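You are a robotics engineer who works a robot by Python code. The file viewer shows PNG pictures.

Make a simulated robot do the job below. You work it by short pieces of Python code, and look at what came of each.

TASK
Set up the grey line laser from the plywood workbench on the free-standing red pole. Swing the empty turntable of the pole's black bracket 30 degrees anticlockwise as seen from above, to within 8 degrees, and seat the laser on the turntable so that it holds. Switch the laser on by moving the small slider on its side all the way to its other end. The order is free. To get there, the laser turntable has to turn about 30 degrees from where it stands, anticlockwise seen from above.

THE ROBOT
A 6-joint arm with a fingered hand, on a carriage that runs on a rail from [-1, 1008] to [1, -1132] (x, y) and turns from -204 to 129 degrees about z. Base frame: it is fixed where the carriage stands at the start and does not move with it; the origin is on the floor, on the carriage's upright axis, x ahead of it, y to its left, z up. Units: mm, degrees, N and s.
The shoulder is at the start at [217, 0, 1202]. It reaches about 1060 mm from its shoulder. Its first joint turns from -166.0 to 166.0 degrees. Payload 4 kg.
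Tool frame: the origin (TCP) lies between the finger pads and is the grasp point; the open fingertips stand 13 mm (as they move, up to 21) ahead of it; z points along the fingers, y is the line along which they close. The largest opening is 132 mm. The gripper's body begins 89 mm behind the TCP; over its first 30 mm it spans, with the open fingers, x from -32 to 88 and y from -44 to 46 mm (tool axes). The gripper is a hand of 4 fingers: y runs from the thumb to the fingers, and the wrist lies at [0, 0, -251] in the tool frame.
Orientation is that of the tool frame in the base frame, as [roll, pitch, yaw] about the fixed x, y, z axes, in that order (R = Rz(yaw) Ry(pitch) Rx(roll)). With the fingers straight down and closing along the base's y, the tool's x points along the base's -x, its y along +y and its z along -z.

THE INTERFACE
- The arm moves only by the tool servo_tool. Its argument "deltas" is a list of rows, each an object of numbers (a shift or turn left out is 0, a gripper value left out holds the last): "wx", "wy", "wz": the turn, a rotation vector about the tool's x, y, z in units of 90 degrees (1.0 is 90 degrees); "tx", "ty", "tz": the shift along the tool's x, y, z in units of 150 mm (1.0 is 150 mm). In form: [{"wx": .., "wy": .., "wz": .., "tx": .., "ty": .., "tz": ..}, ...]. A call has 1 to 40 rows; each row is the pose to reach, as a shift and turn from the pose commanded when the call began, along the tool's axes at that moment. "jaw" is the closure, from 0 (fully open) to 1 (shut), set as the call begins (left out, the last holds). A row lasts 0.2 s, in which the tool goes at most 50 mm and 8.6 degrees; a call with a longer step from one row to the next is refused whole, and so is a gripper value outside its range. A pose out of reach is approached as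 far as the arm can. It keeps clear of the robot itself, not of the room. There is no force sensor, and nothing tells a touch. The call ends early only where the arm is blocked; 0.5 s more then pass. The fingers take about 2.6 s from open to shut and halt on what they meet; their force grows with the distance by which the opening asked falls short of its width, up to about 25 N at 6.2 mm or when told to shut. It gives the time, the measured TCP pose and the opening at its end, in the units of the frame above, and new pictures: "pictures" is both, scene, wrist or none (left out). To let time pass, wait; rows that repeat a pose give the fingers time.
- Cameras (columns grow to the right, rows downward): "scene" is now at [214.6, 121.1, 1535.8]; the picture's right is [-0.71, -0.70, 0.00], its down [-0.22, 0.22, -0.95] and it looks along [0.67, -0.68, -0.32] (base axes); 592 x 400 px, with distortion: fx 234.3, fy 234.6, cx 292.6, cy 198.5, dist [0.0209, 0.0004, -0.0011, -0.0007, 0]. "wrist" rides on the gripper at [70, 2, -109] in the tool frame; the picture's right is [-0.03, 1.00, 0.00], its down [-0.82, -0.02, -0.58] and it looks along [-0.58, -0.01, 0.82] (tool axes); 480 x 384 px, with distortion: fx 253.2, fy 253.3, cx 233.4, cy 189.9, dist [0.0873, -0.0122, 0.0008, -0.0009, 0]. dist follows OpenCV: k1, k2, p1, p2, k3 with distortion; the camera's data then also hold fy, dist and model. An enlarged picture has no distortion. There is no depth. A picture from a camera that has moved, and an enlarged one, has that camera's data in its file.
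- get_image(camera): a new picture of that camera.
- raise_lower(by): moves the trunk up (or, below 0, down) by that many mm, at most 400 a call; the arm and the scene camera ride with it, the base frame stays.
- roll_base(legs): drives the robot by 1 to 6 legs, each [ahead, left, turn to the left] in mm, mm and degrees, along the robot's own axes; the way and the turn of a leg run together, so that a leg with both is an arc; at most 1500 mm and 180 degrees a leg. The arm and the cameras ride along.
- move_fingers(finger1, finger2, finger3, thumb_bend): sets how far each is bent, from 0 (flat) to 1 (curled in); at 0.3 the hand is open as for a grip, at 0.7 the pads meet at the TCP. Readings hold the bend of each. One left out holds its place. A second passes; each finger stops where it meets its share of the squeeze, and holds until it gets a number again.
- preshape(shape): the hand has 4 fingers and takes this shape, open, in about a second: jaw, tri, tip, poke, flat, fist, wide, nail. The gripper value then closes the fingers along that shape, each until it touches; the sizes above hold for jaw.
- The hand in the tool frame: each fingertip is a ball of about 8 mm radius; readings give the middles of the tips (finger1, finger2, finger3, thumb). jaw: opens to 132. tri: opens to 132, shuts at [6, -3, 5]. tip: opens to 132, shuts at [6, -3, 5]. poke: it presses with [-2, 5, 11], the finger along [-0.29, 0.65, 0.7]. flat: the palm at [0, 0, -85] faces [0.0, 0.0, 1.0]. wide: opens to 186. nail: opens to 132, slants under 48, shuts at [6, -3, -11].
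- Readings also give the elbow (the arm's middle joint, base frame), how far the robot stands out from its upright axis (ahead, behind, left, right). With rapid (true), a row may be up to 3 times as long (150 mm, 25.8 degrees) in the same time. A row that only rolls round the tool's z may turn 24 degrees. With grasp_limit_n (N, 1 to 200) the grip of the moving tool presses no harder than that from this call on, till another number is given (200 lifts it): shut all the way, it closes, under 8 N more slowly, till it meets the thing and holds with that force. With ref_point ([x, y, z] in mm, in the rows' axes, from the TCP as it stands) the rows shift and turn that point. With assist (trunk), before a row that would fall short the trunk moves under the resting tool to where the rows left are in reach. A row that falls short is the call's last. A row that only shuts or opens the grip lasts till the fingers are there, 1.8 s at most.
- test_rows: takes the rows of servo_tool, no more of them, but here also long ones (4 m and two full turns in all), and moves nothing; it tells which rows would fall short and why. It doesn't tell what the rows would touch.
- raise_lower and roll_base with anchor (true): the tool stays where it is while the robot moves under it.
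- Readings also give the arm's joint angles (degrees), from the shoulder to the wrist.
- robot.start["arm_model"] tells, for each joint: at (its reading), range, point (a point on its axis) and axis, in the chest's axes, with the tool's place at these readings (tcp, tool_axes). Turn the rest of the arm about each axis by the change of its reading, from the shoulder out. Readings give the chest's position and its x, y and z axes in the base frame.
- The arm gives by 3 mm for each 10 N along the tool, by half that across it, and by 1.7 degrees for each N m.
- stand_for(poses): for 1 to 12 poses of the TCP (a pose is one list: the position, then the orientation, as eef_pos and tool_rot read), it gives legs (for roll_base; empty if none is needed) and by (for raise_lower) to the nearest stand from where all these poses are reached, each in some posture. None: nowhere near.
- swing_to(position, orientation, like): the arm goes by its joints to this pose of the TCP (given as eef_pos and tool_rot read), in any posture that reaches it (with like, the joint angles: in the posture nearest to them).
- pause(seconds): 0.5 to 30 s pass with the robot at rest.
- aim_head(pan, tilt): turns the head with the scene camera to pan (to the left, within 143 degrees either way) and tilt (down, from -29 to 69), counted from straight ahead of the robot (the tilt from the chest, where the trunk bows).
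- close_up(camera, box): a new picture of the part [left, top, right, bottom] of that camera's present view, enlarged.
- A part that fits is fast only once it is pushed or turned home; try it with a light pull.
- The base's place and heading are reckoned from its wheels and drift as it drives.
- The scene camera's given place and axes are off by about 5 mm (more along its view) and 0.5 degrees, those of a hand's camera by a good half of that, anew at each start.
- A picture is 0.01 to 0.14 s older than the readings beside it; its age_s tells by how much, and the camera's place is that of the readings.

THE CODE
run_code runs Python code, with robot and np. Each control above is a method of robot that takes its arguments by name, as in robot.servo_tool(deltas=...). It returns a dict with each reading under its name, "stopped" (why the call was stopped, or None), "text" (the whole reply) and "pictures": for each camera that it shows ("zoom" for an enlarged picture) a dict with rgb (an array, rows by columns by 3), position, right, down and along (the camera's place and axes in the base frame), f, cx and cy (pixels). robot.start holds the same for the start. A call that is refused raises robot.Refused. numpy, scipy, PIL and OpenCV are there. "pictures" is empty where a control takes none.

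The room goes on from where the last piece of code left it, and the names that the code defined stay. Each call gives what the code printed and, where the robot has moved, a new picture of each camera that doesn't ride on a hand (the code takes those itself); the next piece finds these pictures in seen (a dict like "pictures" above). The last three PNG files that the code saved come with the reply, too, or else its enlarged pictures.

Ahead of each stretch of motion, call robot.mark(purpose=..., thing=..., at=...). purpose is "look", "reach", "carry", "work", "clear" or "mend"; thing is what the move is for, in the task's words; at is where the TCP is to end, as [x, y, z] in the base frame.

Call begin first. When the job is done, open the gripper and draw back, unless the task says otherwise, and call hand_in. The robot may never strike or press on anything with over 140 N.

Request:
begin()

```text
The code runs in /workdir/runs/start0.
clock: 0.0
eef_pos: [177.6, -391.8, 988.0]
tool_rot: [-179.9, 0.5, -179.8]
opening: 132.0
shape: jaw
bend: [0.3, 0.3, 0.3, 0.3]
fingertips: [[18.6, 73.8, 4.7], [-17.8, 73.9, 4.7], [-18.4, -74.1, 5.5], [18.2, -74.1, 4.5]]
joint angles: [96.1, 24.6, 0.0, 132.9, 1.4, 22.5, 172.5]
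elbow: [196.6, -210.8, 1570.7]
trunk travel left (down, up): [-517.0, 112.0]
robot x, y, heading: [0.7, -1.7, -0.0]
stands out: [317.0, 300.0, 1238.0, 1362.0]
chest position: [216.8, -0.1, 1201.9]
chest axes: [[1.0, 0.0, 0.0], [0.0, 1.0, 0.0], [0.0, 0.0, 1.0]]
head pan, tilt: [-45.5, 18.4]
at 0 s; pictures: scene
```

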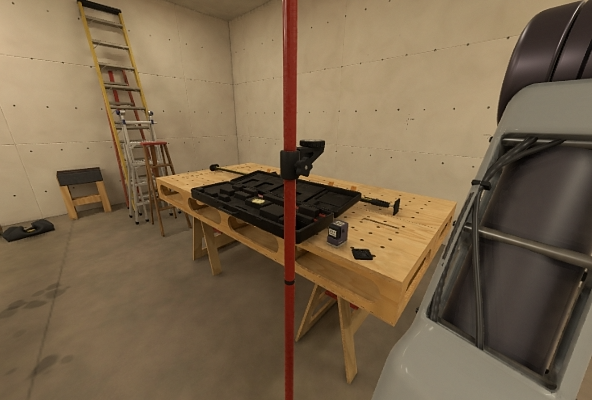

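```python
import pprint
s=robot.start
for k,v in s.items():
    if k not in('pictures',): print(k, v)
for k,v in s['pictures'].items(): print(k,{a:b for a,b in v.items() if a!='rgb'})
r=robot.close_up(camera='scene',box=[260,120,350,200])
z1=r['pictures']['zoom'];print({a:b for a,b in z1.items() if a!='rgb'}, z1['rgb'].shape)
r=robot.close_up(camera='scene',box=[305,200,395,270])
z2=r['pictures']['zoom'];print({a:b for a,b in z2.items() if a!='rgb'})
r=robot.get_image(camera='wrist')
w=r['pictures']['wrist']
from PIL import Image
Image.fromarray(z1['rgb']).save('a.png');Image.fromarray(z2['rgb']).save('b.png');Image.fromarray(w['rgb']).save('c.png')
print({a:b for a,b in w.items() if a!='rgb'})
```

```text
stopped None
text clock: 0.0
eef_pos: [177.6, -391.8, 988.0]
tool_rot: [-179.9, 0.5, -179.8]
opening: 132.0
shape: jaw
bend: [0.3, 0.3, 0.3, 0.3]
fingertips: [[18.6, 73.8, 4.7], [-17.8, 73.9, 4.7], [-18.4, -74.1, 5.5], [18.2, -74.1, 4.5]]
joint angles: [96.1, 24.6, 0.0, 132.9, 1.4, 22.5, 172.5]
elbow: [196.6, -210.8, 1570.7]
trunk travel left (down, up): [-517.0, 112.0]
robot x, y, heading: [0.7, -1.7, -0.0]
stands out: [317.0, 300.0, 1238.0, 1362.0]
chest position: [216.8, -0.1, 1201.9]
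chest axes: [[1.0, 0.0, 0.0], [0.0, 1.0, 0.0], [0.0, 0.0, 1.0]]
head pan, tilt: [-45.5, 18.4]
clock 0.0
eef_pos [177.6, -391.8, 988.0]
tool_rot [-179.9, 0.5, -179.8]
opening 132.0
shape jaw
bend [0.3, 0.3, 0.3, 0.3]
fingertips [[18.6, 73.8, 4.7], [-17.8, 73.9, 4.7], [-18.4, -74.1, 5.5], [18.2, -74.1, 4.5]]
joint angles [96.1, 24.6, 0.0, 132.9, 1.4, 22.5, 172.5]
elbow [196.6, -210.8, 1570.7]
trunk travel left (down, up) [-517.0, 112.0]
robot x, y, heading [0.7, -1.7, -0.0]
stands out [317.0, 300.0, 1238.0, 1362.0]
chest position [216.8, -0.1, 1201.9]
chest axes [[1.0, 0.0, 0.0], [0.0, 1.0, 0.0], [0.0, 0.0, 1.0]]
head pan, tilt [-45.5, 18.4]
arm_model {'at': [96.07, 24.57, 0.0, 132.92, 1.4, 22.5, 172.46], 'range': [[-164.0, 164.0], [-84.0, 118.0], [0.0, 0.0], [2.0, 147.0], [-164.0, 164.0], [-115.0, 115.0], [-172.0, 172.0]], 'point': [[0.0, 0.0, -162.5], [0.0, 0.0, 0.0], [-5.6, -52.6, 115.7], [-22.5, -211.6, 368.9], [-31.3, -294.1, 273.1], [-41.6, -391.5, 36.9], [-41.0, -391.6, -33.1]], 'axis': [[0.0, 0.0, -1.0], [0.9944, -0.1057, 0.0], [0.0, 0.0, 0.0], [0.9944, -0.1057, 0.0], [-0.0405, -0.3806, -0.9238], [0.9917, -0.1282, 0.0094], [0.0093, -0.0012, -1.0]], 'slides': [False, False, False, False, False, False, False], 'tcp': [-39.3, -391.8, -214.4], 'tool_axes': [[-1.0, -0.0031, -0.0093], [-0.0031, 1.0, -0.0012], [0.0093, -0.0012, -1.0]]}
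scene {'position': array([ 214.6,  121.1, 1535.8]), 'right': array([-0.7128, -0.7013,  0.    ]), 'down': array([-0.2212,  0.2248, -0.949 ]), 'along': array([ 0.6656, -0.6764, -0.3154]), 'f': 234.3, 'cx': 292.6, 'cy': 198.5, 'fy': 234.6, 'dist': array([ 0.0209,  0.0004, -0.0011, -0.0007,  0.    ]), 'model': 'radial', 'age_s': 0.025}
wrist {'position': array([ 106.9, -389.6, 1095.9]), 'right': array([ 2.210e-02,  9.998e-01, -8.000e-04]), 'down': array([ 0.8102, -0.0174,  0.5858]), 'along': array([ 0.5856, -0.0136, -0.8104]), 'f': 253.2, 'cx': 233.4, 'cy': 189.9, 'fy': 253.3, 'dist': array([ 0.0873, -0.0122,  0.0008, -0.0009,  0.    ]), 'model': 'radial', 'age_s': 0.021}
{'position': array([ 214.6,  121.1, 1535.8]), 'right': array([-0.7128, -0.7013,  0.    ]), 'down': array([-0.2212,  0.2248, -0.949 ]), 'along': array([ 0.6656, -0.6764, -0.3154]), 'f': 1173.3, 'cx': 233.8, 'cy': 391.2, 'age_s': 0.025} (399, 592, 3)
{'position': array([ 214.6,  121.1, 1535.8]), 'right': array([-0.7128, -0.7013,  0.    ]), 'down': array([-0.2212,  0.2248, -0.949 ]), 'along': array([ 0.6656, -0.6764, -0.3154]), 'f': 1338.4, 'cx': -31.1, 'cy': -8.9, 'age_s': 0.025}
{'position': array([ 106.9, -389.6, 1095.9]), 'right': array([ 2.210e-02,  9.998e-01, -8.000e-04]), 'down': array([ 0.8102, -0.0174,  0.5858]), 'along': array([ 0.5856, -0.0136, -0.8104]), 'f': 253.2, 'cx': 233.4, 'cy': 189.9, 'fy': 253.3, 'dist': array([ 0.0873, -0.0122,  0.0008, -0.0009,  0.    ]), 'model': 'radial', 'age_s': 0.021}
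at 0 s; pictures: a.png, b.png, c.png
```

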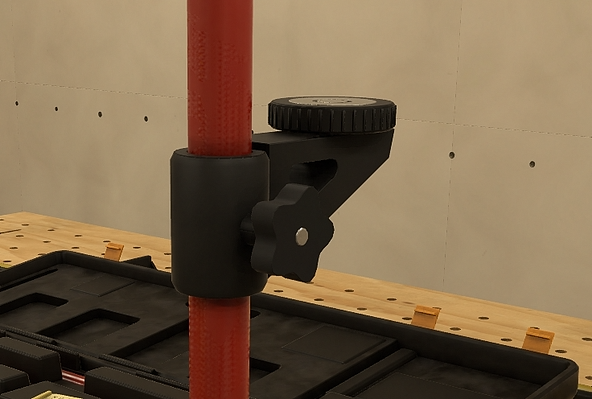

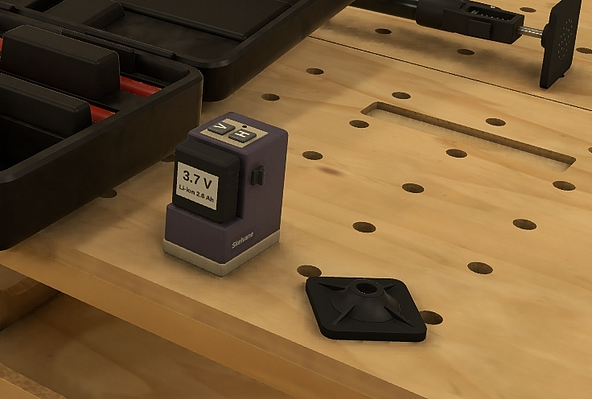

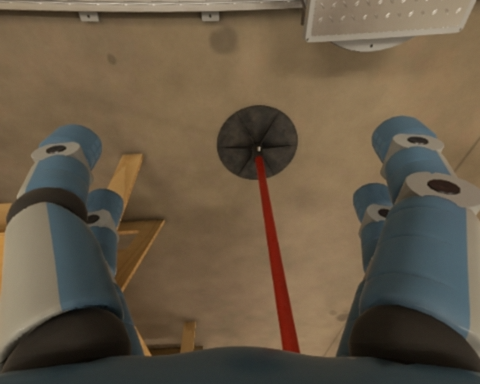

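```python
def save(p,name,scale=1):
    im=Image.fromarray(p['rgb'])
    if scale!=1: im=im.resize((int(im.width*scale),int(im.height*scale)),Image.LANCZOS)
    im.save(name)
def cam(p): return {a:b for a,b in p.items() if a!='rgb'}
def zoom(c,box):
    return robot.close_up(camera=c,box=box)['pictures']['zoom']
za=zoom('scene',[292,132,332,160]); zb=zoom('scene',[318,214,362,250]); zc=zoom('scene',[100,120,500,390])
print(cam(za),cam(zb),cam(zc))
save(za,'a.png',2);save(zb,'b.png',2);save(zc,'c.png',2)
```

```text
{'position': array([ 214.6,  121.1, 1535.8]), 'right': array([-0.7128, -0.7013,  0.    ]), 'down': array([-0.2212,  0.2248, -0.949 ]), 'along': array([ 0.6656, -0.6764, -0.3154]), 'f': 3363.4, 'cx': 17.2, 'cy': 950.5, 'age_s': 0.025} {'position': array([ 214.6,  121.1, 1535.8]), 'right': array([-0.7128, -0.7013,  0.    ]), 'down': array([-0.2212,  0.2248, -0.949 ]), 'along': array([ 0.6656, -0.6764, -0.3154]), 'f': 2601.7, 'cx': -230.1, 'cy': -171.8, 'age_s': 0.025} {'position': array([ 214.6,  121.1, 1535.8]), 'right': array([-0.7128, -0.7013,  0.    ]), 'down': array([-0.2212,  0.2248, -0.949 ]), 'along': array([ 0.6656, -0.6764, -0.3154]), 'f': 349.7, 'cx': 284.8, 'cy': 116.5, 'age_s': 0.025}
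at 0 s; pictures: a.png, b.png, c.png
```

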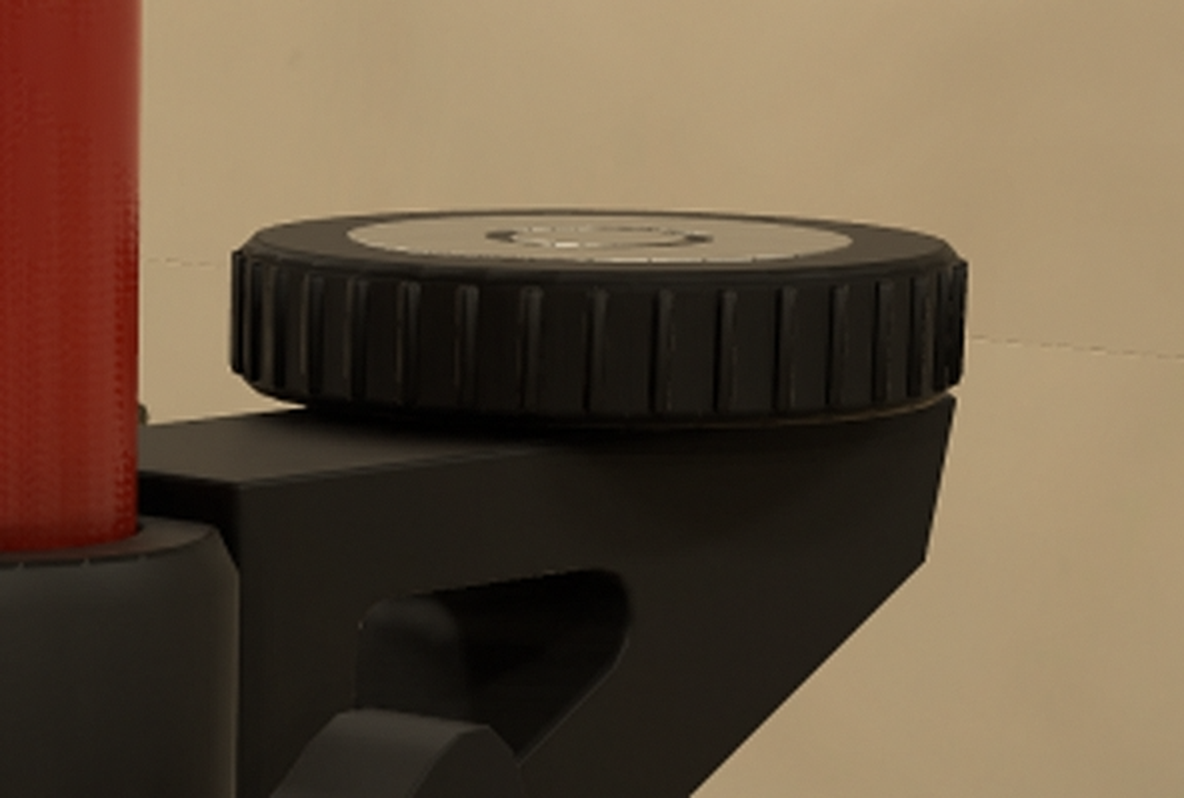

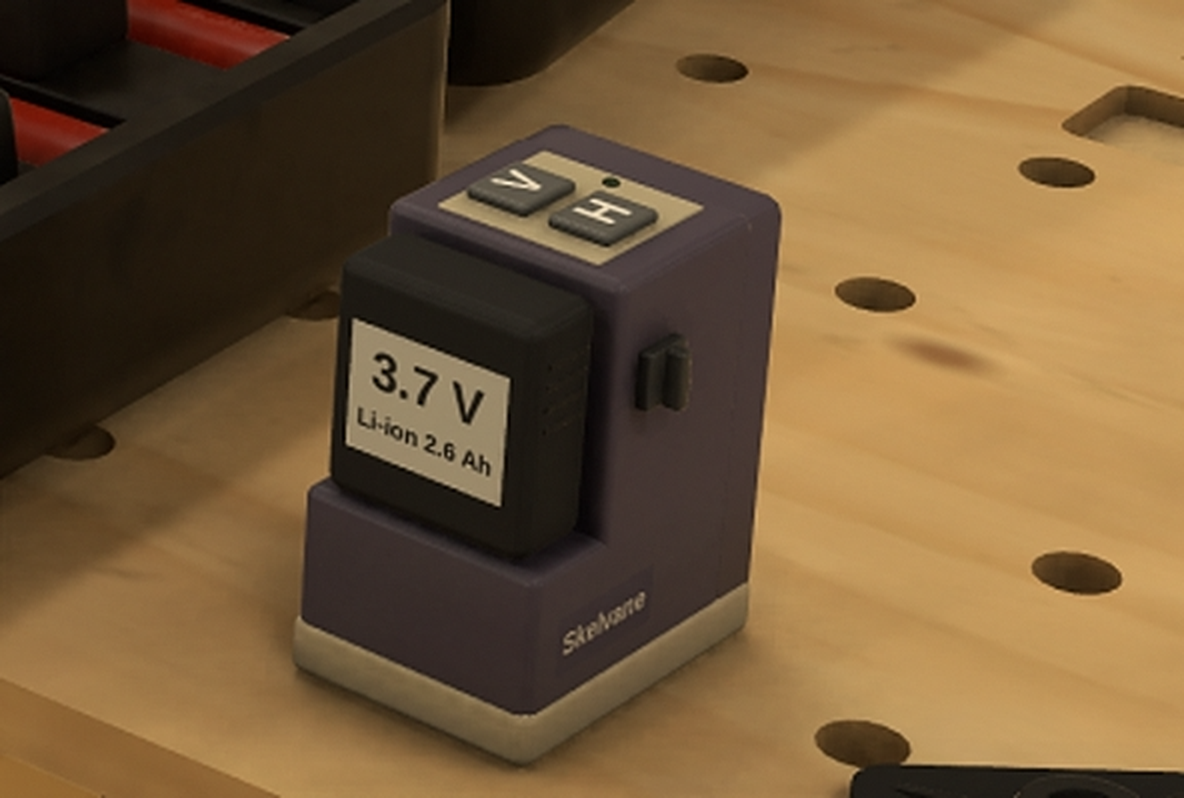

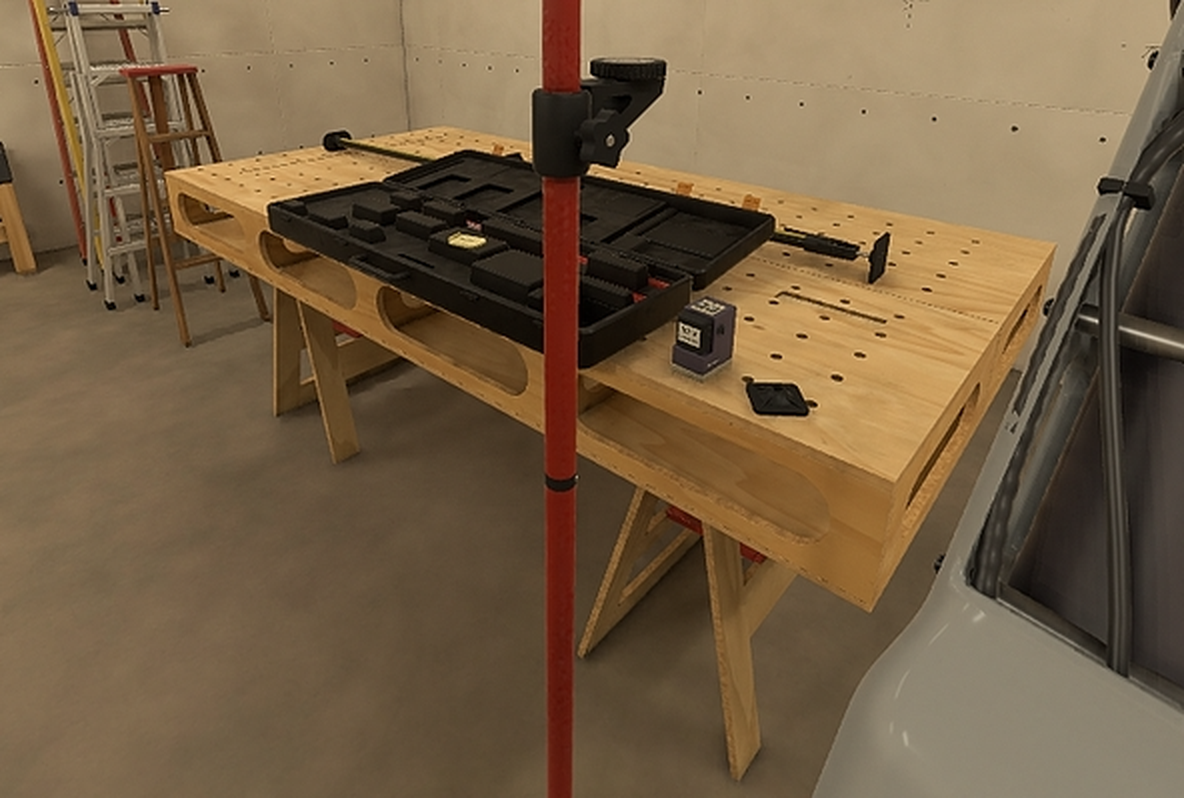

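```python
import cv2
from scipy.spatial.transform import Rotation as Rot
from scipy.optimize import least_squares
np.set_printoptions(precision=2,suppress=True,linewidth=150)
def ray(p,u,v):
    f=p['f'];fy=p.get('fy',f)
    if 'dist' in p and p['dist'] is not None:
        K=np.array([[f,0,p['cx']],[0,fy,p['cy']],[0,0,1.]])
        x,y=cv2.undistortPoints(np.array([[[u,v]]],float),K,np.array(p['dist'],float))[0,0]
    else: x,y=(u-p['cx'])/f,(v-p['cy'])/fy
    d=np.array(p['along'])+x*np.array(p['right'])+y*np.array(p['down'])
    return np.array(p['position'],float),d/np.linalg.norm(d)
def proj(p,P):
    P=np.atleast_2d(np.array(P,float))-p['position']
    x=P@p['right'];y=P@p['down'];z=P@p['along'];x=x/z;y=y/z
    if 'dist' in p and p['dist'] is not None:
        k1,k2,p1,p2,k3=p['dist'];r2=x*x+y*y;c=1+k1*r2+k2*r2*r2+k3*r2**3
        x,y=x*c+2*p1*x*y+p2*(r2+2*x*x),y*c+p1*(r2+2*y*y)+2*p2*x*y
    return np.c_[p['cx']+p['f']*x,p['cy']+p.get('fy',p['f'])*y]
def onz(p,u,v,z):
    o,d=ray(p,u,v);return o+d*(z-o[2])/d[2]
def tri(rays):
    A=np.zeros((3,3));b=np.zeros(3)
    for o,d in rays:
        M=np.eye(3)-np.outer(d,d);A+=M;b+=M@o
    P=np.linalg.solve(A,b)
    return P,[round(float(np.linalg.norm(np.cross(P-o,d))),2) for o,d in rays]
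def U(u,v,s=2): return ((u+.5)/s-.5,(v+.5)/s-.5)
S0=s['pictures']['scene'];W0=w
# pole: planes through the two cameras
def plane(p,a,b):
    o,d1=ray(p,*a);_,d2=ray(p,*b);n=np.cross(d1,d2);return o,n/np.linalg.norm(n)
o1,n1=plane(z1,(220,20),(219,380));o2,n2=plane(W0,(261,160),(291,350))
for z in(100,1400):
    print(np.linalg.solve([n1[:2],n2[:2]],[n1@o1-n1[2]*z,n2@o2-n2[2]*z]))
print(onz(W0,258,143,10))
for z in(900,950,1000):
    print(z,[onz(zc,*U(*q),z) for q in[(893,482),(167,172),(1055,242)]],onz(zb,*U(525,768),z))
AM=s['arm_model']
def fk(q,chest):
    R=np.eye(3);t=np.zeros(3);pts=[]
    for i in range(7):
        a=np.array(AM['axis'][i],float);p=np.array(AM['point'][i],float)
        pts.append(R@p+t)
        if np.linalg.norm(a)<.5: continue
        Ri=Rot.from_rotvec(a/np.linalg.norm(a)*np.radians(q[i]-AM['at'][i])).as_matrix()
        t=t+R@(p-Ri@p);R=R@Ri
    tcp=R@np.array(AM['tcp'])+t
    return tcp+chest,R@np.array(AM['tool_axes']).T,np.array(pts)+chest
def ik(P,Rm,chest,q0):
    idx=[0,1,3,4,5,6]
    def f(x):
        q=np.zeros(7);q[idx]=x;p,R,_=fk(q,chest)
        return np.r_[p-P,200*Rot.from_matrix(R@Rm.T).as_rotvec()]
    r=least_squares(f,np.array(q0,float)[idx]);q=np.zeros(7);q[idx]=r.x
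    return q,np.linalg.norm(r.fun)
def RM(rpy): return Rot.from_euler('xyz',rpy,degrees=True).as_matrix()
def RPY(R): return Rot.from_matrix(R).as_euler('xyz',degrees=True)
print(fk(s['joint angles'],np.array(s['chest position'])))
```

```text
[ 636.16 -284.46]
[ 639.52 -299.96]
[ 624.9  -287.38   10.  ]
900 [array([ 465.89, -775.54,  900.  ]), array([3218.48, -679.22,  900.  ]), array([  542.72, -2134.57,   900.  ])] [ 807.97 -813.02  900.  ]
950 [array([ 446.13, -705.02,  950.  ]), array([2982.25, -616.28,  950.  ]), array([  516.92, -1957.18,   950.  ])] [ 761.31 -739.56  950.  ]
1000 [array([ 426.36, -634.51, 1000.  ]), array([2746.02, -553.34, 1000.  ]), array([  491.11, -1779.8 ,  1000.  ])] [ 714.65 -666.1  1000.  ]
(array([ 177.29, -391.97,  987.36]), array([[-1.  , -0.  ,  0.01],
       [-0.  ,  1.  , -0.  ],
       [-0.01, -0.  , -1.  ]]), array([[ 216.8 ,   -0.1 , 1039.4 ],
       [ 216.8 ,   -0.1 , 1201.9 ],
       [ 211.17,  -52.76, 1317.57],
       [ 194.17, -211.88, 1570.69],
       [ 185.33, -294.36, 1474.87],
       [ 174.98, -391.71, 1238.66],
       [ 175.58, -391.8 , 1168.66]]))
at 0 s; pictures: none, as the robot has not moved
```

```python
robot.mark(purpose='reach',thing='turntable of the black bracket',at=[178,-942,1093])
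r=robot.raise_lower(by=105)
print(r['text'])
S1=robot.get_image(camera='scene')['pictures']['scene']
def zoom_at(c,full,P,half,asp=1.48):
    u,v=proj(full,P)[0]
    return zoom(c,[u-half*asp,v-half,u+half*asp,v+half])
z1t=zoom_at('scene',S1,[630,-365,1470],22)
z1l=zoom_at('scene',S1,[790,-800,980],26)
r=robot.roll_base(legs=[[0,-550,0]])
print(r['text'])
S2=r['pictures']['scene']
save(z1t,'a.png',2);save(z1l,'b.png',2)
```

```text
clock: 1.9
eef_pos: [80.6, -391.7, 1090.8]
tool_rot: [-179.9, 1.2, -179.6]
opening: 132.0
shape: jaw
bend: [0.3, 0.3, 0.3, 0.3]
fingertips: [[18.6, 73.8, 4.7], [-17.8, 73.9, 4.7], [-18.4, -74.1, 5.5], [18.2, -74.1, 4.5]]
joint angles: [94.8, 24.5, 0.0, 133.1, 3.1, 22.5, 172.1]
elbow: [93.4, -209.3, 1674.3]
trunk travel left (down, up): [-622.0, 7.0]
robot x, y, heading: [0.7, -1.7, -0.0]
stands out: [238.0, 300.0, 1238.0, 1362.0]
chest position: [108.9, 0.7, 1306.3]
chest axes: [[1.0, 0.0001, 0.0003], [-0.0001, 1.0, -0.0001], [-0.0003, 0.0001, 1.0]]
head pan, tilt: [-45.5, 18.4]
the hand was carried 96.0 mm aside
clock: 5.2
eef_pos: [81.1, -951.0, 1091.7]
tool_rot: [-179.9, 1.2, -179.7]
opening: 132.0
shape: jaw
bend: [0.3, 0.3, 0.3, 0.3]
fingertips: [[18.6, 73.8, 4.7], [-17.8, 73.9, 4.7], [-18.4, -74.1, 5.5], [18.2, -74.1, 4.5]]
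joint angles: [94.8, 24.5, 0.0, 133.0, 3.1, 22.5, 172.1]
elbow: [93.9, -771.7, 1673.8]
trunk travel left (down, up): [-621.0, 7.0]
robot x, y, heading: [-0.7, -557.6, 0.0]
stands out: [237.0, 300.0, 1797.0, 803.0]
chest position: [108.9, -558.6, 1305.3]
chest axes: [[1.0, 0.0001, -0.0001], [-0.0001, 1.0, 0.0], [0.0001, 0.0, 1.0]]
head pan, tilt: [-45.5, 18.4]
at 5 s; pictures: scene, a.png, b.png
```

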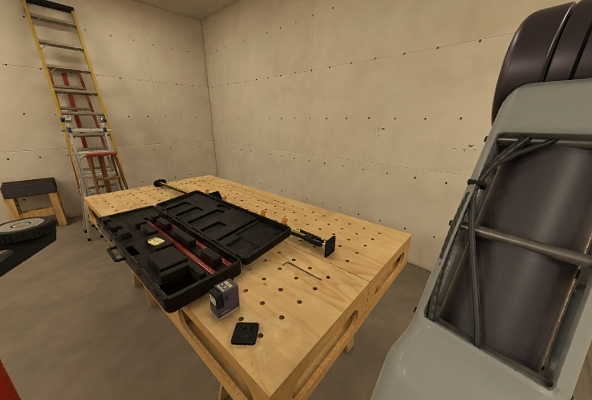

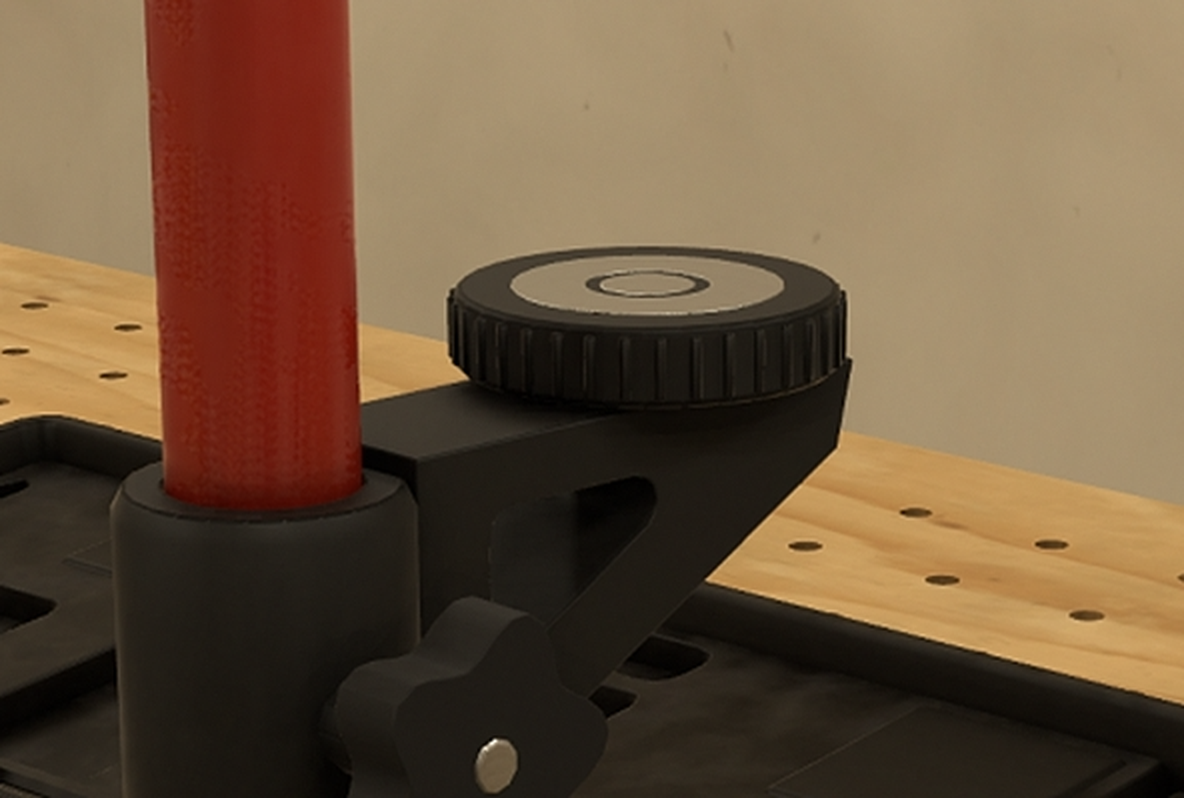

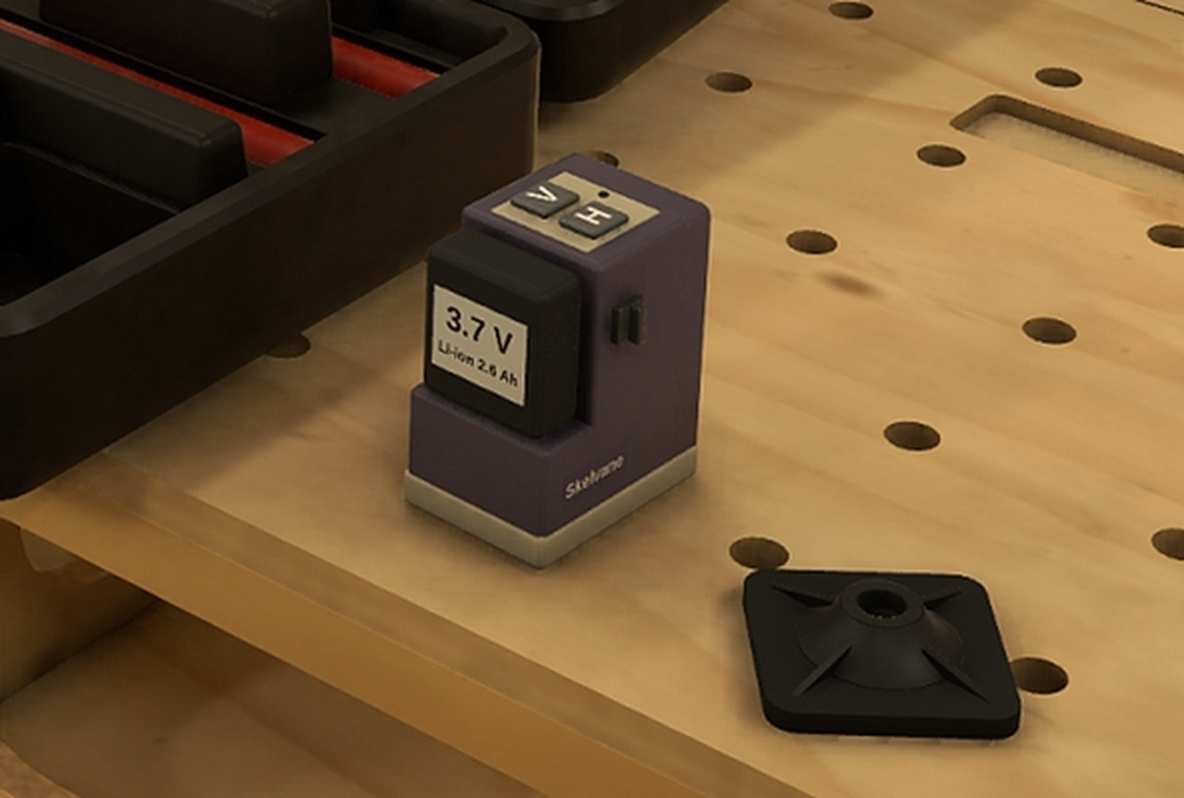

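```python
z2l=zoom('scene',[225-36,298-24.3,225+36,298+24.3])
robot.mark(purpose='look',thing='turntable and line laser',at=[81,-951,1092])
r=robot.aim_head(pan=-10,tilt=25)
S3=r['pictures']['scene'];print(cam(S3))
Pt,e=tri([ray(za,*U(598,237)),ray(z1t,*U(647,284)),ray(S2,22,224)]);print(Pt,e)
z3t=zoom_at('scene',S3,Pt-[0,-20,20],34)
save(z2l,'a.png',2);save(z3t,'b.png',2)
```

```text
{'position': array([ 132.6, -385.5, 1628.9]), 'right': array([-0.17, -0.98,  0.  ]), 'down': array([-0.42,  0.07, -0.91]), 'along': array([ 0.89, -0.16, -0.42]), 'f': 234.3, 'cx': 292.6, 'cy': 198.5, 'fy': 234.6, 'dist': array([ 0.02,  0.  , -0.  , -0.  ,  0.  ]), 'model': 'radial', 'age_s': 0.043}
[ 639.81 -387.67 1484.9 ] [0.95, 0.29, 0.74]
at 7 s; pictures: scene, a.png, b.png
```

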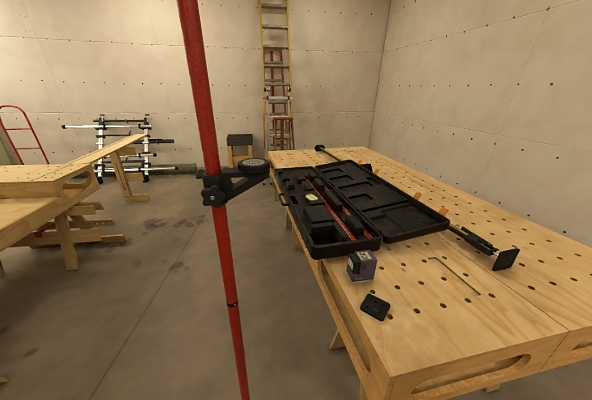

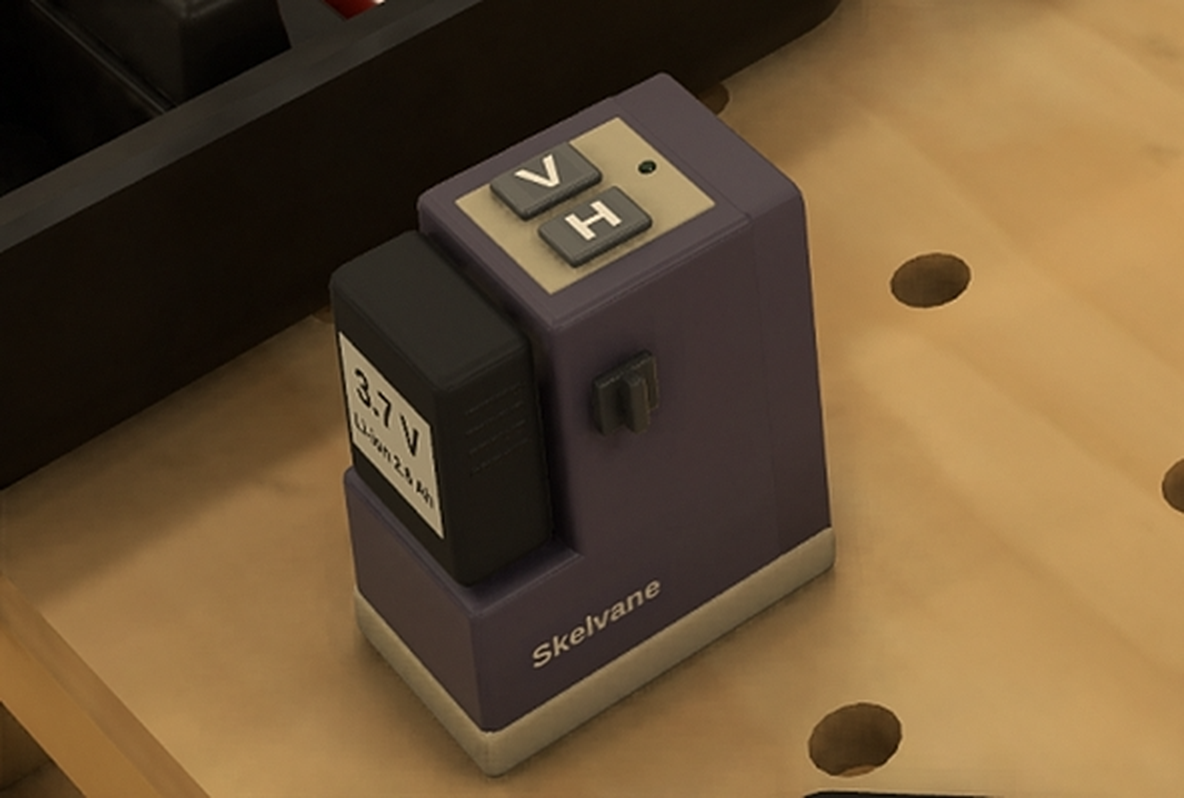

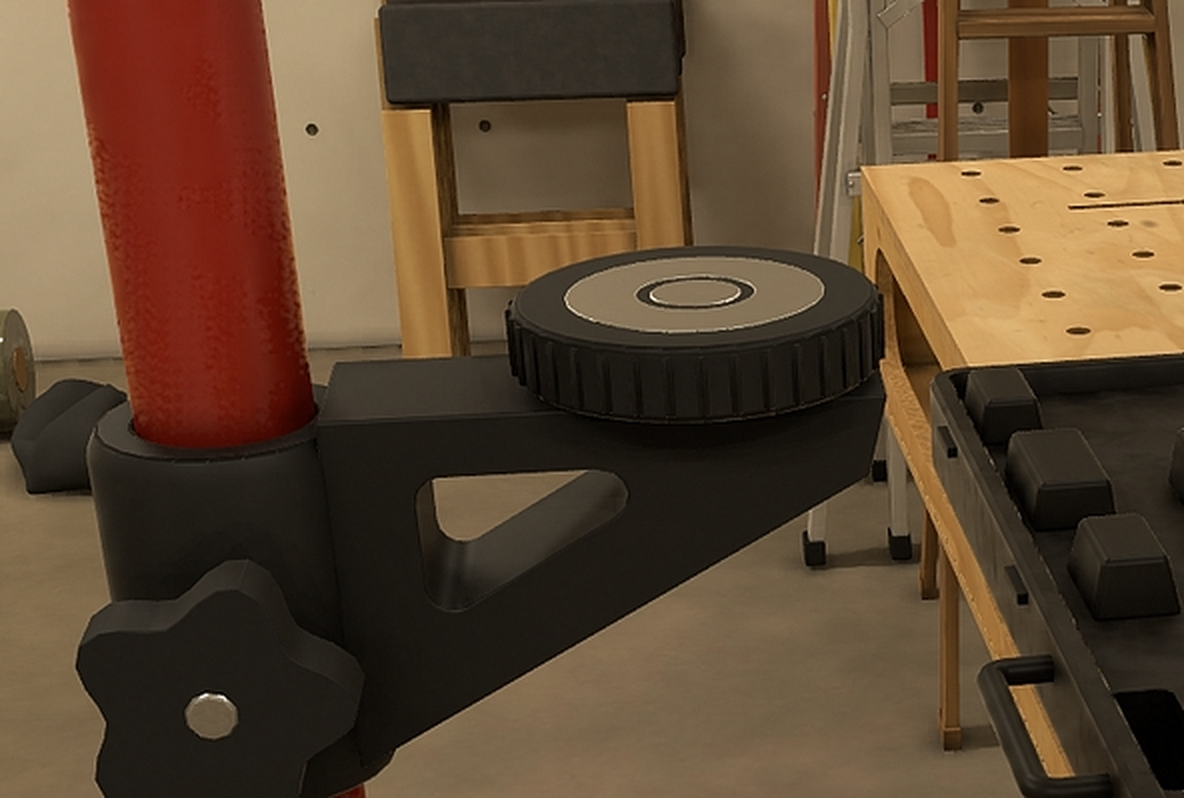

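```python
z3l=zoom('scene',[361-33,266-22.3,361+33,266+22.3])
z3tt=zoom('scene',[254-22,164-15,254+22,164+15])
save(z3l,'a.png',2);save(z3tt,'b.png',2)
Pt,e=tri([ray(za,*U(598,237)),ray(z1t,*U(647,284)),ray(z3t,*U(695,292))]);print(Pt,e)
feat={'led':[(611,182),(603,194),(647,167)],
'kp_bl':[(438,204),(491,210),(455,200)],'kp_br':[(600,264),(587,252),(550,294)],'kp_fr':[(703,204),(659,210),(715,204)],'kp_fl':[(542,151),(565,172),(619,118)],
'base_br':[(524,768),(541,568),(490,776)],'lab_tl':[(352,319),(434,284),(339,332)],'lab_tr':[(510,379),(527,326),(430,427)],'lab_br':[(502,507),(524,406),(443,538)],
'hole':[(863,742),(759,552),(855,738)],'hole2':[(875,294),(811,241),(931,279)],'ridge_top':[(681,347),(637,305),(638,377)]}
F={}
for k,v in feat.items():
    F[k],e=tri([ray(p,*U(*q)) for p,q in zip([zb,z1l,z2l],v)]);print(k,F[k],e)
```

```text
[ 640.42 -388.44 1484.41] [0.54, 0.53, 0.09]
led [ 779.6  -786.24 1069.66] [1.35, 0.59, 1.14]
kp_bl [ 800.23 -750.78 1069.28] [1.34, 0.5, 1.28]
kp_br [ 758.49 -750.21 1068.95] [1.37, 0.54, 1.31]
kp_fr [ 758.85 -790.53 1069.36] [1.11, 0.61, 0.79]
kp_fl [ 800.61 -791.49 1068.72] [1.2, 0.83, 0.92]
base_br [ 750.27 -720.72  964.64] [1.93, 0.78, 2.01]
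lab_tl [ 800.38 -721.46 1051.88] [1.33, 0.72, 0.99]
lab_tr [ 759.99 -721.24 1051.78] [1.34, 0.64, 1.04]
lab_br [ 760.07 -721.17 1022.19] [1.5, 0.55, 1.55]
hole [ 705.51 -782.94  962.65] [1.29, 0.66, 1.39]
hole2 [ 727.67 -825.04 1050.11] [8.0, 9.49, 1.9]
ridge_top [ 743.86 -760.46 1050.57] [0.98, 0.36, 0.64]
at 7 s; pictures: a.png, b.png
```

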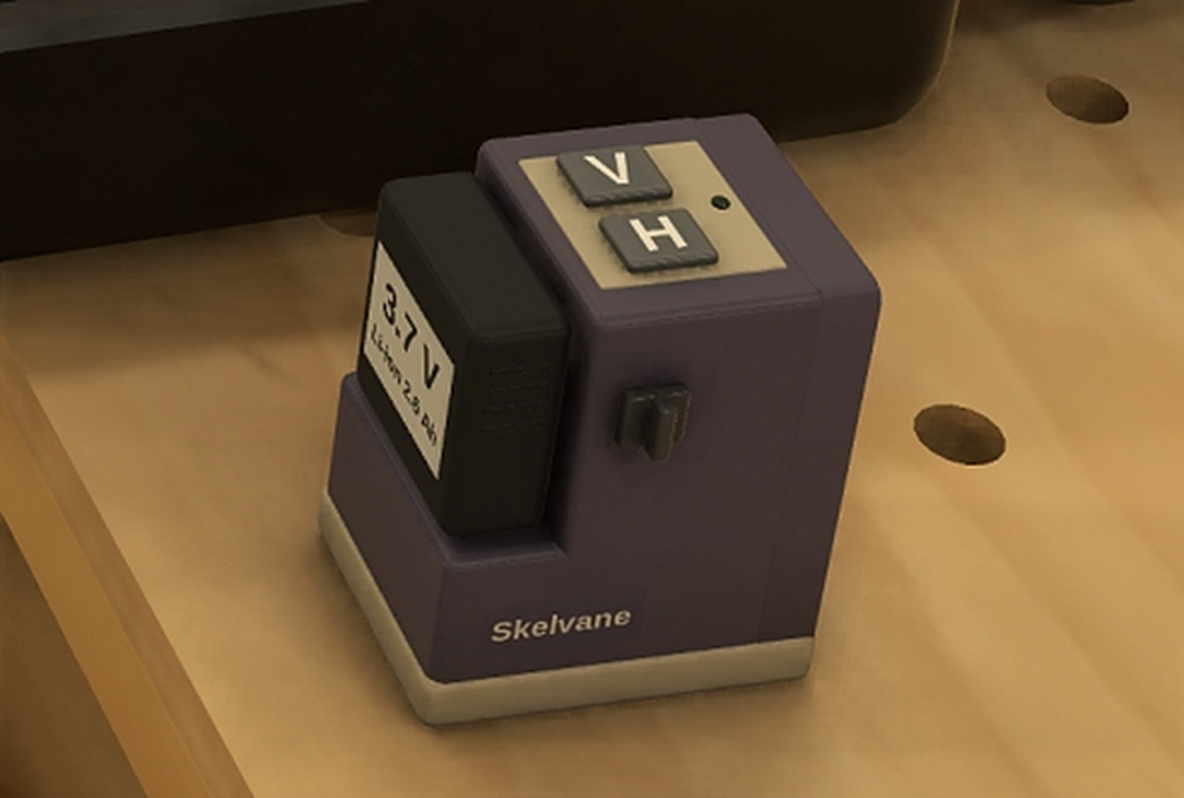

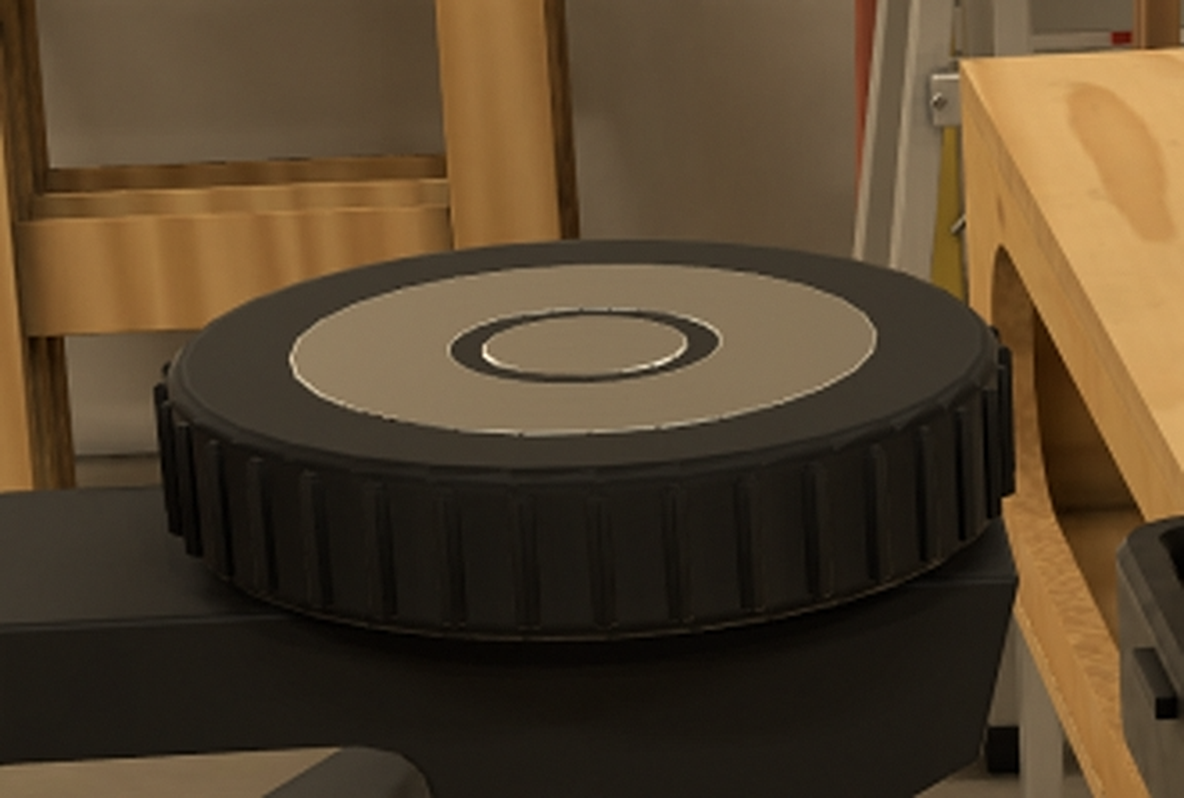

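```python
def rad(p,u,v,z,C): 
    P=onz(p,*U(u,v),z);return np.hypot(*(P-C)[:2]),P
Ct=onz(z3tt,*U(585,345),1484.4);print(Ct)
for q in[(291,358),(877,338),(560,434),(600,264),(170,385),(998,350),(580,241),(580,475)]: print(q,rad(z3tt,*q,1484.4,Ct))
print('disc width',(1014-157)/2/z3tt['f']*((Ct-z3tt['position'])@z3tt['along']))
# rim bottom on the near side
for v in(480,500,625,640):
    o,d=ray(z3tt,*U(590,v));t=(Ct[0]-36-o[0])/d[0];print(v,o+t*d)
# bracket corners
print('bracket',tri([ray(za,*U(955,398)),ray(z1t,*U(852,359)),ray(z3t,*U(885,394))]),tri([ray(za,*U(240,487)),ray(z1t,*U(416,461)),ray(z3t,*U(318,424))]))
# pole
o1,n1=plane(z1t,U(248,10),U(262,450));o2,n2=plane(z3t,U(166,10),U(221,400))
for z in(1470,1540):print(np.linalg.solve([n1[:2],n2[:2]],[n1@o1-n1[2]*z,n2@o2-n2[2]*z]))
print('pole dia',(358-162)/2/z1t['f']*(([640,-298,1475]-z1t['position'])@z1t['along']))
def Rpsi(psi,tilt=0):
    a=np.radians(psi);x=np.array([np.cos(a),np.sin(a),0]);z=np.array([0,0,-1.]);y=np.cross(z,x)
    t=np.radians(tilt)
    z2=np.cos(t)*z-np.sin(t)*x; x2=np.cross(y,z2)
    return np.c_[x2,y,z2]
chest=np.array(r['chest position']);qn=np.array(r['joint angles'])
for P,psi,t in[([600,-457,1555],240,0),([640,-388,1530],240,0),([640,-388,1488],240,0),([640,-388,1488],270,0),([640,-388,1530],270,0),([760,-765,1055],180,15),([780,-765,1045],180,15),([640,-388,1590],240,15),([640,-388,1590],255,15),([640,-388,1590],240,0)]:
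    q,e=ik(np.array(P),Rpsi(psi,t),chest,[-10,20,0,70,0,90,-130]);print(P,psi,t,q,round(e,2))
qg,_=ik(np.array([600,-457,1555]),Rpsi(240),chest,[-10,20,0,70,0,90,-130])
for a in np.linspace(0,1,11):
    p,R,pts=fk(qn+(qg-qn)*a,chest);print(p,R[:,2],pts[3])
print(robot.test_rows(deltas=[{'tz':-0.1}])['text'])
```

```text
[ 639.88 -388.44 1484.4 ]
(291, 358) (np.float64(23.81278137922278), array([ 640.23, -364.63, 1484.4 ]))
(877, 338) (np.float64(23.942462021088694), array([ 637.76, -412.29, 1484.4 ]))
(560, 434) (np.float64(25.032981891076997), array([ 614.98, -385.86, 1484.4 ]))
(600, 264) (np.float64(24.930368342064916), array([ 664.74, -390.35, 1484.4 ]))
(170, 385) (np.float64(33.81132381225802), array([ 634.08, -355.13, 1484.4 ]))
(998, 350) (np.float64(34.21602401095204), array([ 632.5 , -421.85, 1484.4 ]))
(580, 241) (np.float64(32.68638208513922), array([ 672.56, -388.85, 1484.4 ]))
(580, 475) (np.float64(36.09355486622874), array([ 603.81, -387.14, 1484.4 ]))
disc width 70.65343654364099
480 [ 603.88 -387.88 1483.94]
500 [ 603.88 -387.77 1482.34]
625 [ 603.88 -387.07 1472.23]
640 [ 603.88 -386.99 1471.  ]
bracket (array([ 622.24, -421.72, 1468.35]), [0.72, 0.6, 0.18]) (array([ 623.47, -319.8 , 1467.92]), [0.74, 0.4, 0.34])
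[ 639.97 -300.93]
[ 639.81 -301.47]
pole dia 31.803192813865014
[600, -457, 1555] 240 0 [ -11.74   13.3     0.     67.83   -0.     98.87 -138.26] 0.0
[640, -388, 1530] 240 0 [ -17.85   21.47    0.     59.88   -0.     98.64 -132.15] 0.0
[640, -388, 1488] 240 0 [ -17.85   20.1     0.     68.44   -0.01   91.45 -132.15] 0.0
[640, -388, 1488] 270 0 [ -17.85   20.1     0.     68.44   -0.     91.45 -162.15] 0.0
[640, -388, 1530] 270 0 [ -17.85   21.48    0.     59.88   -0.     98.64 -162.15] 0.0
[760, -765, 1055] 180 15 [  19.35   48.64    0.     90.4    10.81   27.18 -118.38] 0.0
[780, -765, 1045] 180 15 [  18.76   51.51    0.     85.99   10.     28.63 -116.95] 0.0
[640, -388, 1590] 240 15 [ -12.96   16.29    0.     59.41   10.94   93.88 -135.3 ] 0.0
[640, -388, 1590] 255 15 [ -11.88   18.72    0.     55.84   13.49   98.29 -150.32] 0.0
[640, -388, 1590] 240 0 [ -17.85   25.96    0.     43.01   -0.    111.03 -132.15] 0.0
[  80.95 -950.45 1090.96] [ 0.02 -0.   -1.  ] [  90.83 -770.7  1674.56]
[ 158.32 -983.94 1122.  ] [ 0.02  0.   -1.  ] [ 129.52 -763.11 1678.64]
[ 245.4  -997.35 1158.33] [ 0.03  0.01 -1.  ] [ 164.79 -748.7  1682.58]
[ 336.32 -988.14 1199.36] [ 0.02  0.01 -1.  ] [ 195.49 -728.45 1686.37]
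[ 424.56 -955.63 1244.43] [ 0.02  0.02 -1.  ] [ 220.71 -703.55 1690.02]
[ 503.6  -901.07 1292.81] [ 0.02  0.02 -1.  ] [ 239.83 -675.33 1693.52]
[ 567.48 -827.62 1343.68] [ 0.01  0.02 -1.  ] [ 252.51 -645.15 1696.88]
[ 611.35 -740.11 1396.23] [ 0.    0.01 -1.  ] [ 258.73 -614.41 1700.08]
[ 631.95 -644.6  1449.56] [ 0.    0.01 -1.  ] [ 258.72 -584.41 1703.13]
[ 627.93 -547.91 1502.78] [-0.    0.01 -1.  ] [ 253.01 -556.37 1706.03]
[ 600. -457. 1555.] [ 0. -0. -1.] [ 242.32 -531.32 1708.78]
every row is in reach
fingertips at the last pose, as now bent (base frame): [[63.0, -876.0, 1101.0], [99.0, -876.0, 1102.0], [99.0, -1024.0, 1102.0], [63.0, -1024.0, 1101.0]]
at 7 s; pictures: scene
```

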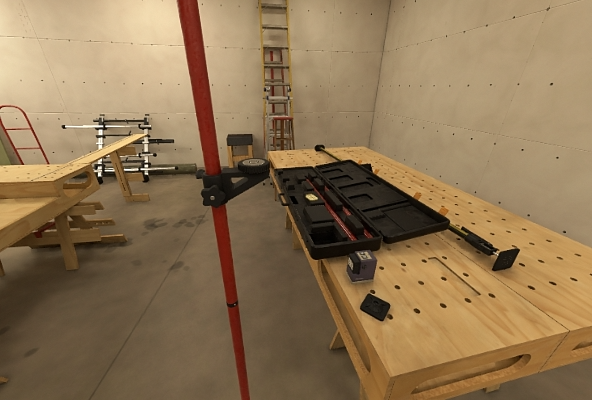

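```python
Ppre=np.array([585,-483,1565.]);qg,_=ik(Ppre,Rpsi(240),chest,[-10,20,0,70,0,90,-130]);print(qg)
robot.mark(purpose='reach',thing='turntable of the black bracket',at=[640,-388,1488])
try:
    r=robot.swing_to(position=Ppre.tolist(),orientation=RPY(Rpsi(240)).tolist(),like=qg.tolist())
    print(r['text'])
    W1=robot.get_image(camera='wrist')['pictures']['wrist'];save(W1,'a.png',2)
except robot.Refused as e: print('refused',e)
```

```text
[  -9.07   10.72    0.     69.74   -0.     99.54 -140.92]
clock: 13.9
eef_pos: [584.6, -483.1, 1565.2]
tool_rot: [-180.0, -0.2, -119.9]
opening: 132.0
shape: jaw
bend: [0.3, 0.3, 0.3, 0.3]
fingertips: [[18.6, 73.8, 4.7], [-17.8, 73.9, 4.7], [-18.4, -74.1, 5.5], [18.2, -74.1, 4.5]]
joint angles: [-9.1, 10.7, 0.0, 69.8, -0.1, 99.6, -141.0]
elbow: [222.9, -542.0, 1715.3]
trunk travel left (down, up): [-621.0, 7.0]
robot x, y, heading: [-0.8, -558.1, 0.0]
stands out: [669.0, 300.0, 1797.0, 803.0]
chest position: [108.5, -559.1, 1305.4]
chest axes: [[1.0, 0.0001, 0.0001], [-0.0001, 1.0, 0.0], [-0.0001, 0.0, 1.0]]
head pan, tilt: [-10.0, 25.0]
at 14 s; pictures: scene, a.png
```

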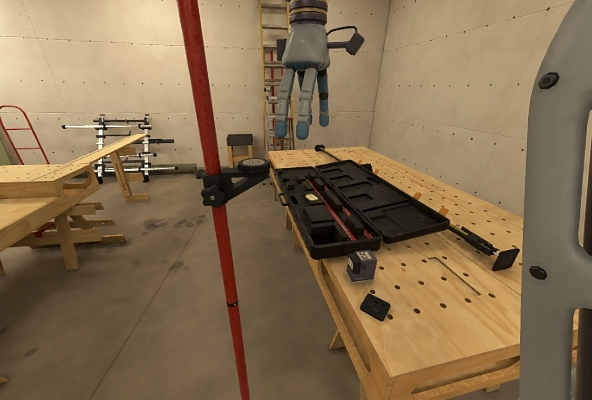

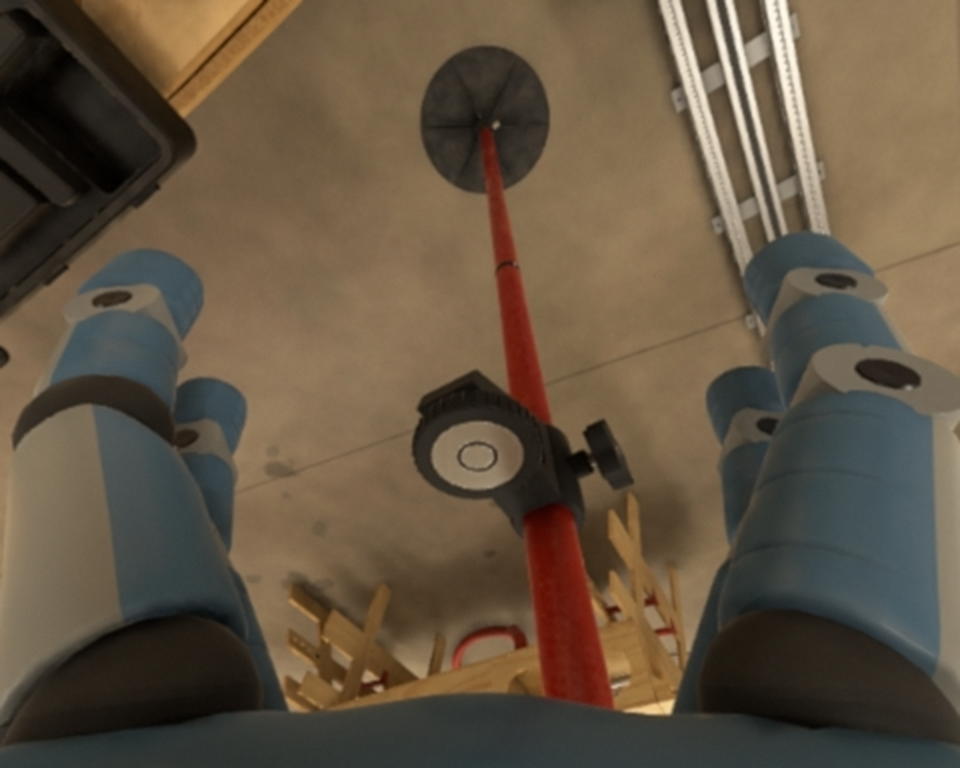

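```python
S4=seen['scene']
z4h=zoom('scene',[215,20,395,142])
z4w=zoom('wrist',[238-50,224-40,238+50,224+40])
z4f=zoom('scene',[302-36,122-24,302+36,122+24])
def tips(r):
    R=RM(r['tool_rot']);return np.array(r['fingertips'])@R.T+np.array(r['eef_pos'])
from PIL import ImageDraw
def overlay(p,pts,name,scale=2,circ=None,gamma=1.0,lines=None):
    a=(255*(p['rgb']/255.)**gamma).astype(np.uint8)
    im=Image.fromarray(a);im=im.resize((im.width*scale,im.height*scale),Image.LANCZOS);d=ImageDraw.Draw(im)
    if pts is not None:
      for P in np.atleast_2d(pts):
        u,v=(proj(p,P)[0]+.5)*scale-.5
        d.line([u-5,v,u+5,v],fill=(0,255,0));d.line([u,v-5,u,v+5],fill=(0,255,0))
        if circ:
            rr=circ*p['f']*scale/((P-p['position'])@p['along']);d.ellipse([u-rr,v-rr,u+rr,v+rr],outline=(255,255,0))
    for L in lines or []:
        uv=(proj(p,L)+.5)*scale-.5;d.line([tuple(x) for x in uv],fill=(0,255,255))
    im.save(name)
def circle(C,R,n=73):
    a=np.linspace(0,2*np.pi,n);return np.array(C)+R*np.c_[np.cos(a),np.sin(a),0*a]
overlay(z4h,tips(r),'a.png',circ=8);overlay(z4f,tips(r),'b.png',circ=8);overlay(z4w,Ct,'c.png',lines=[circle(Ct,24)])
print(onz(W1,*U(477,456),1484.4), tri([ray(W1,*U(477,456)),ray(z3tt,*U(585,345))]))
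```

```text
[ 638.46 -384.4  1484.4 ] (array([ 636.95, -387.51, 1486.18]), [1.29, 1.29])
at 14 s; pictures: a.png, b.png, c.png
```

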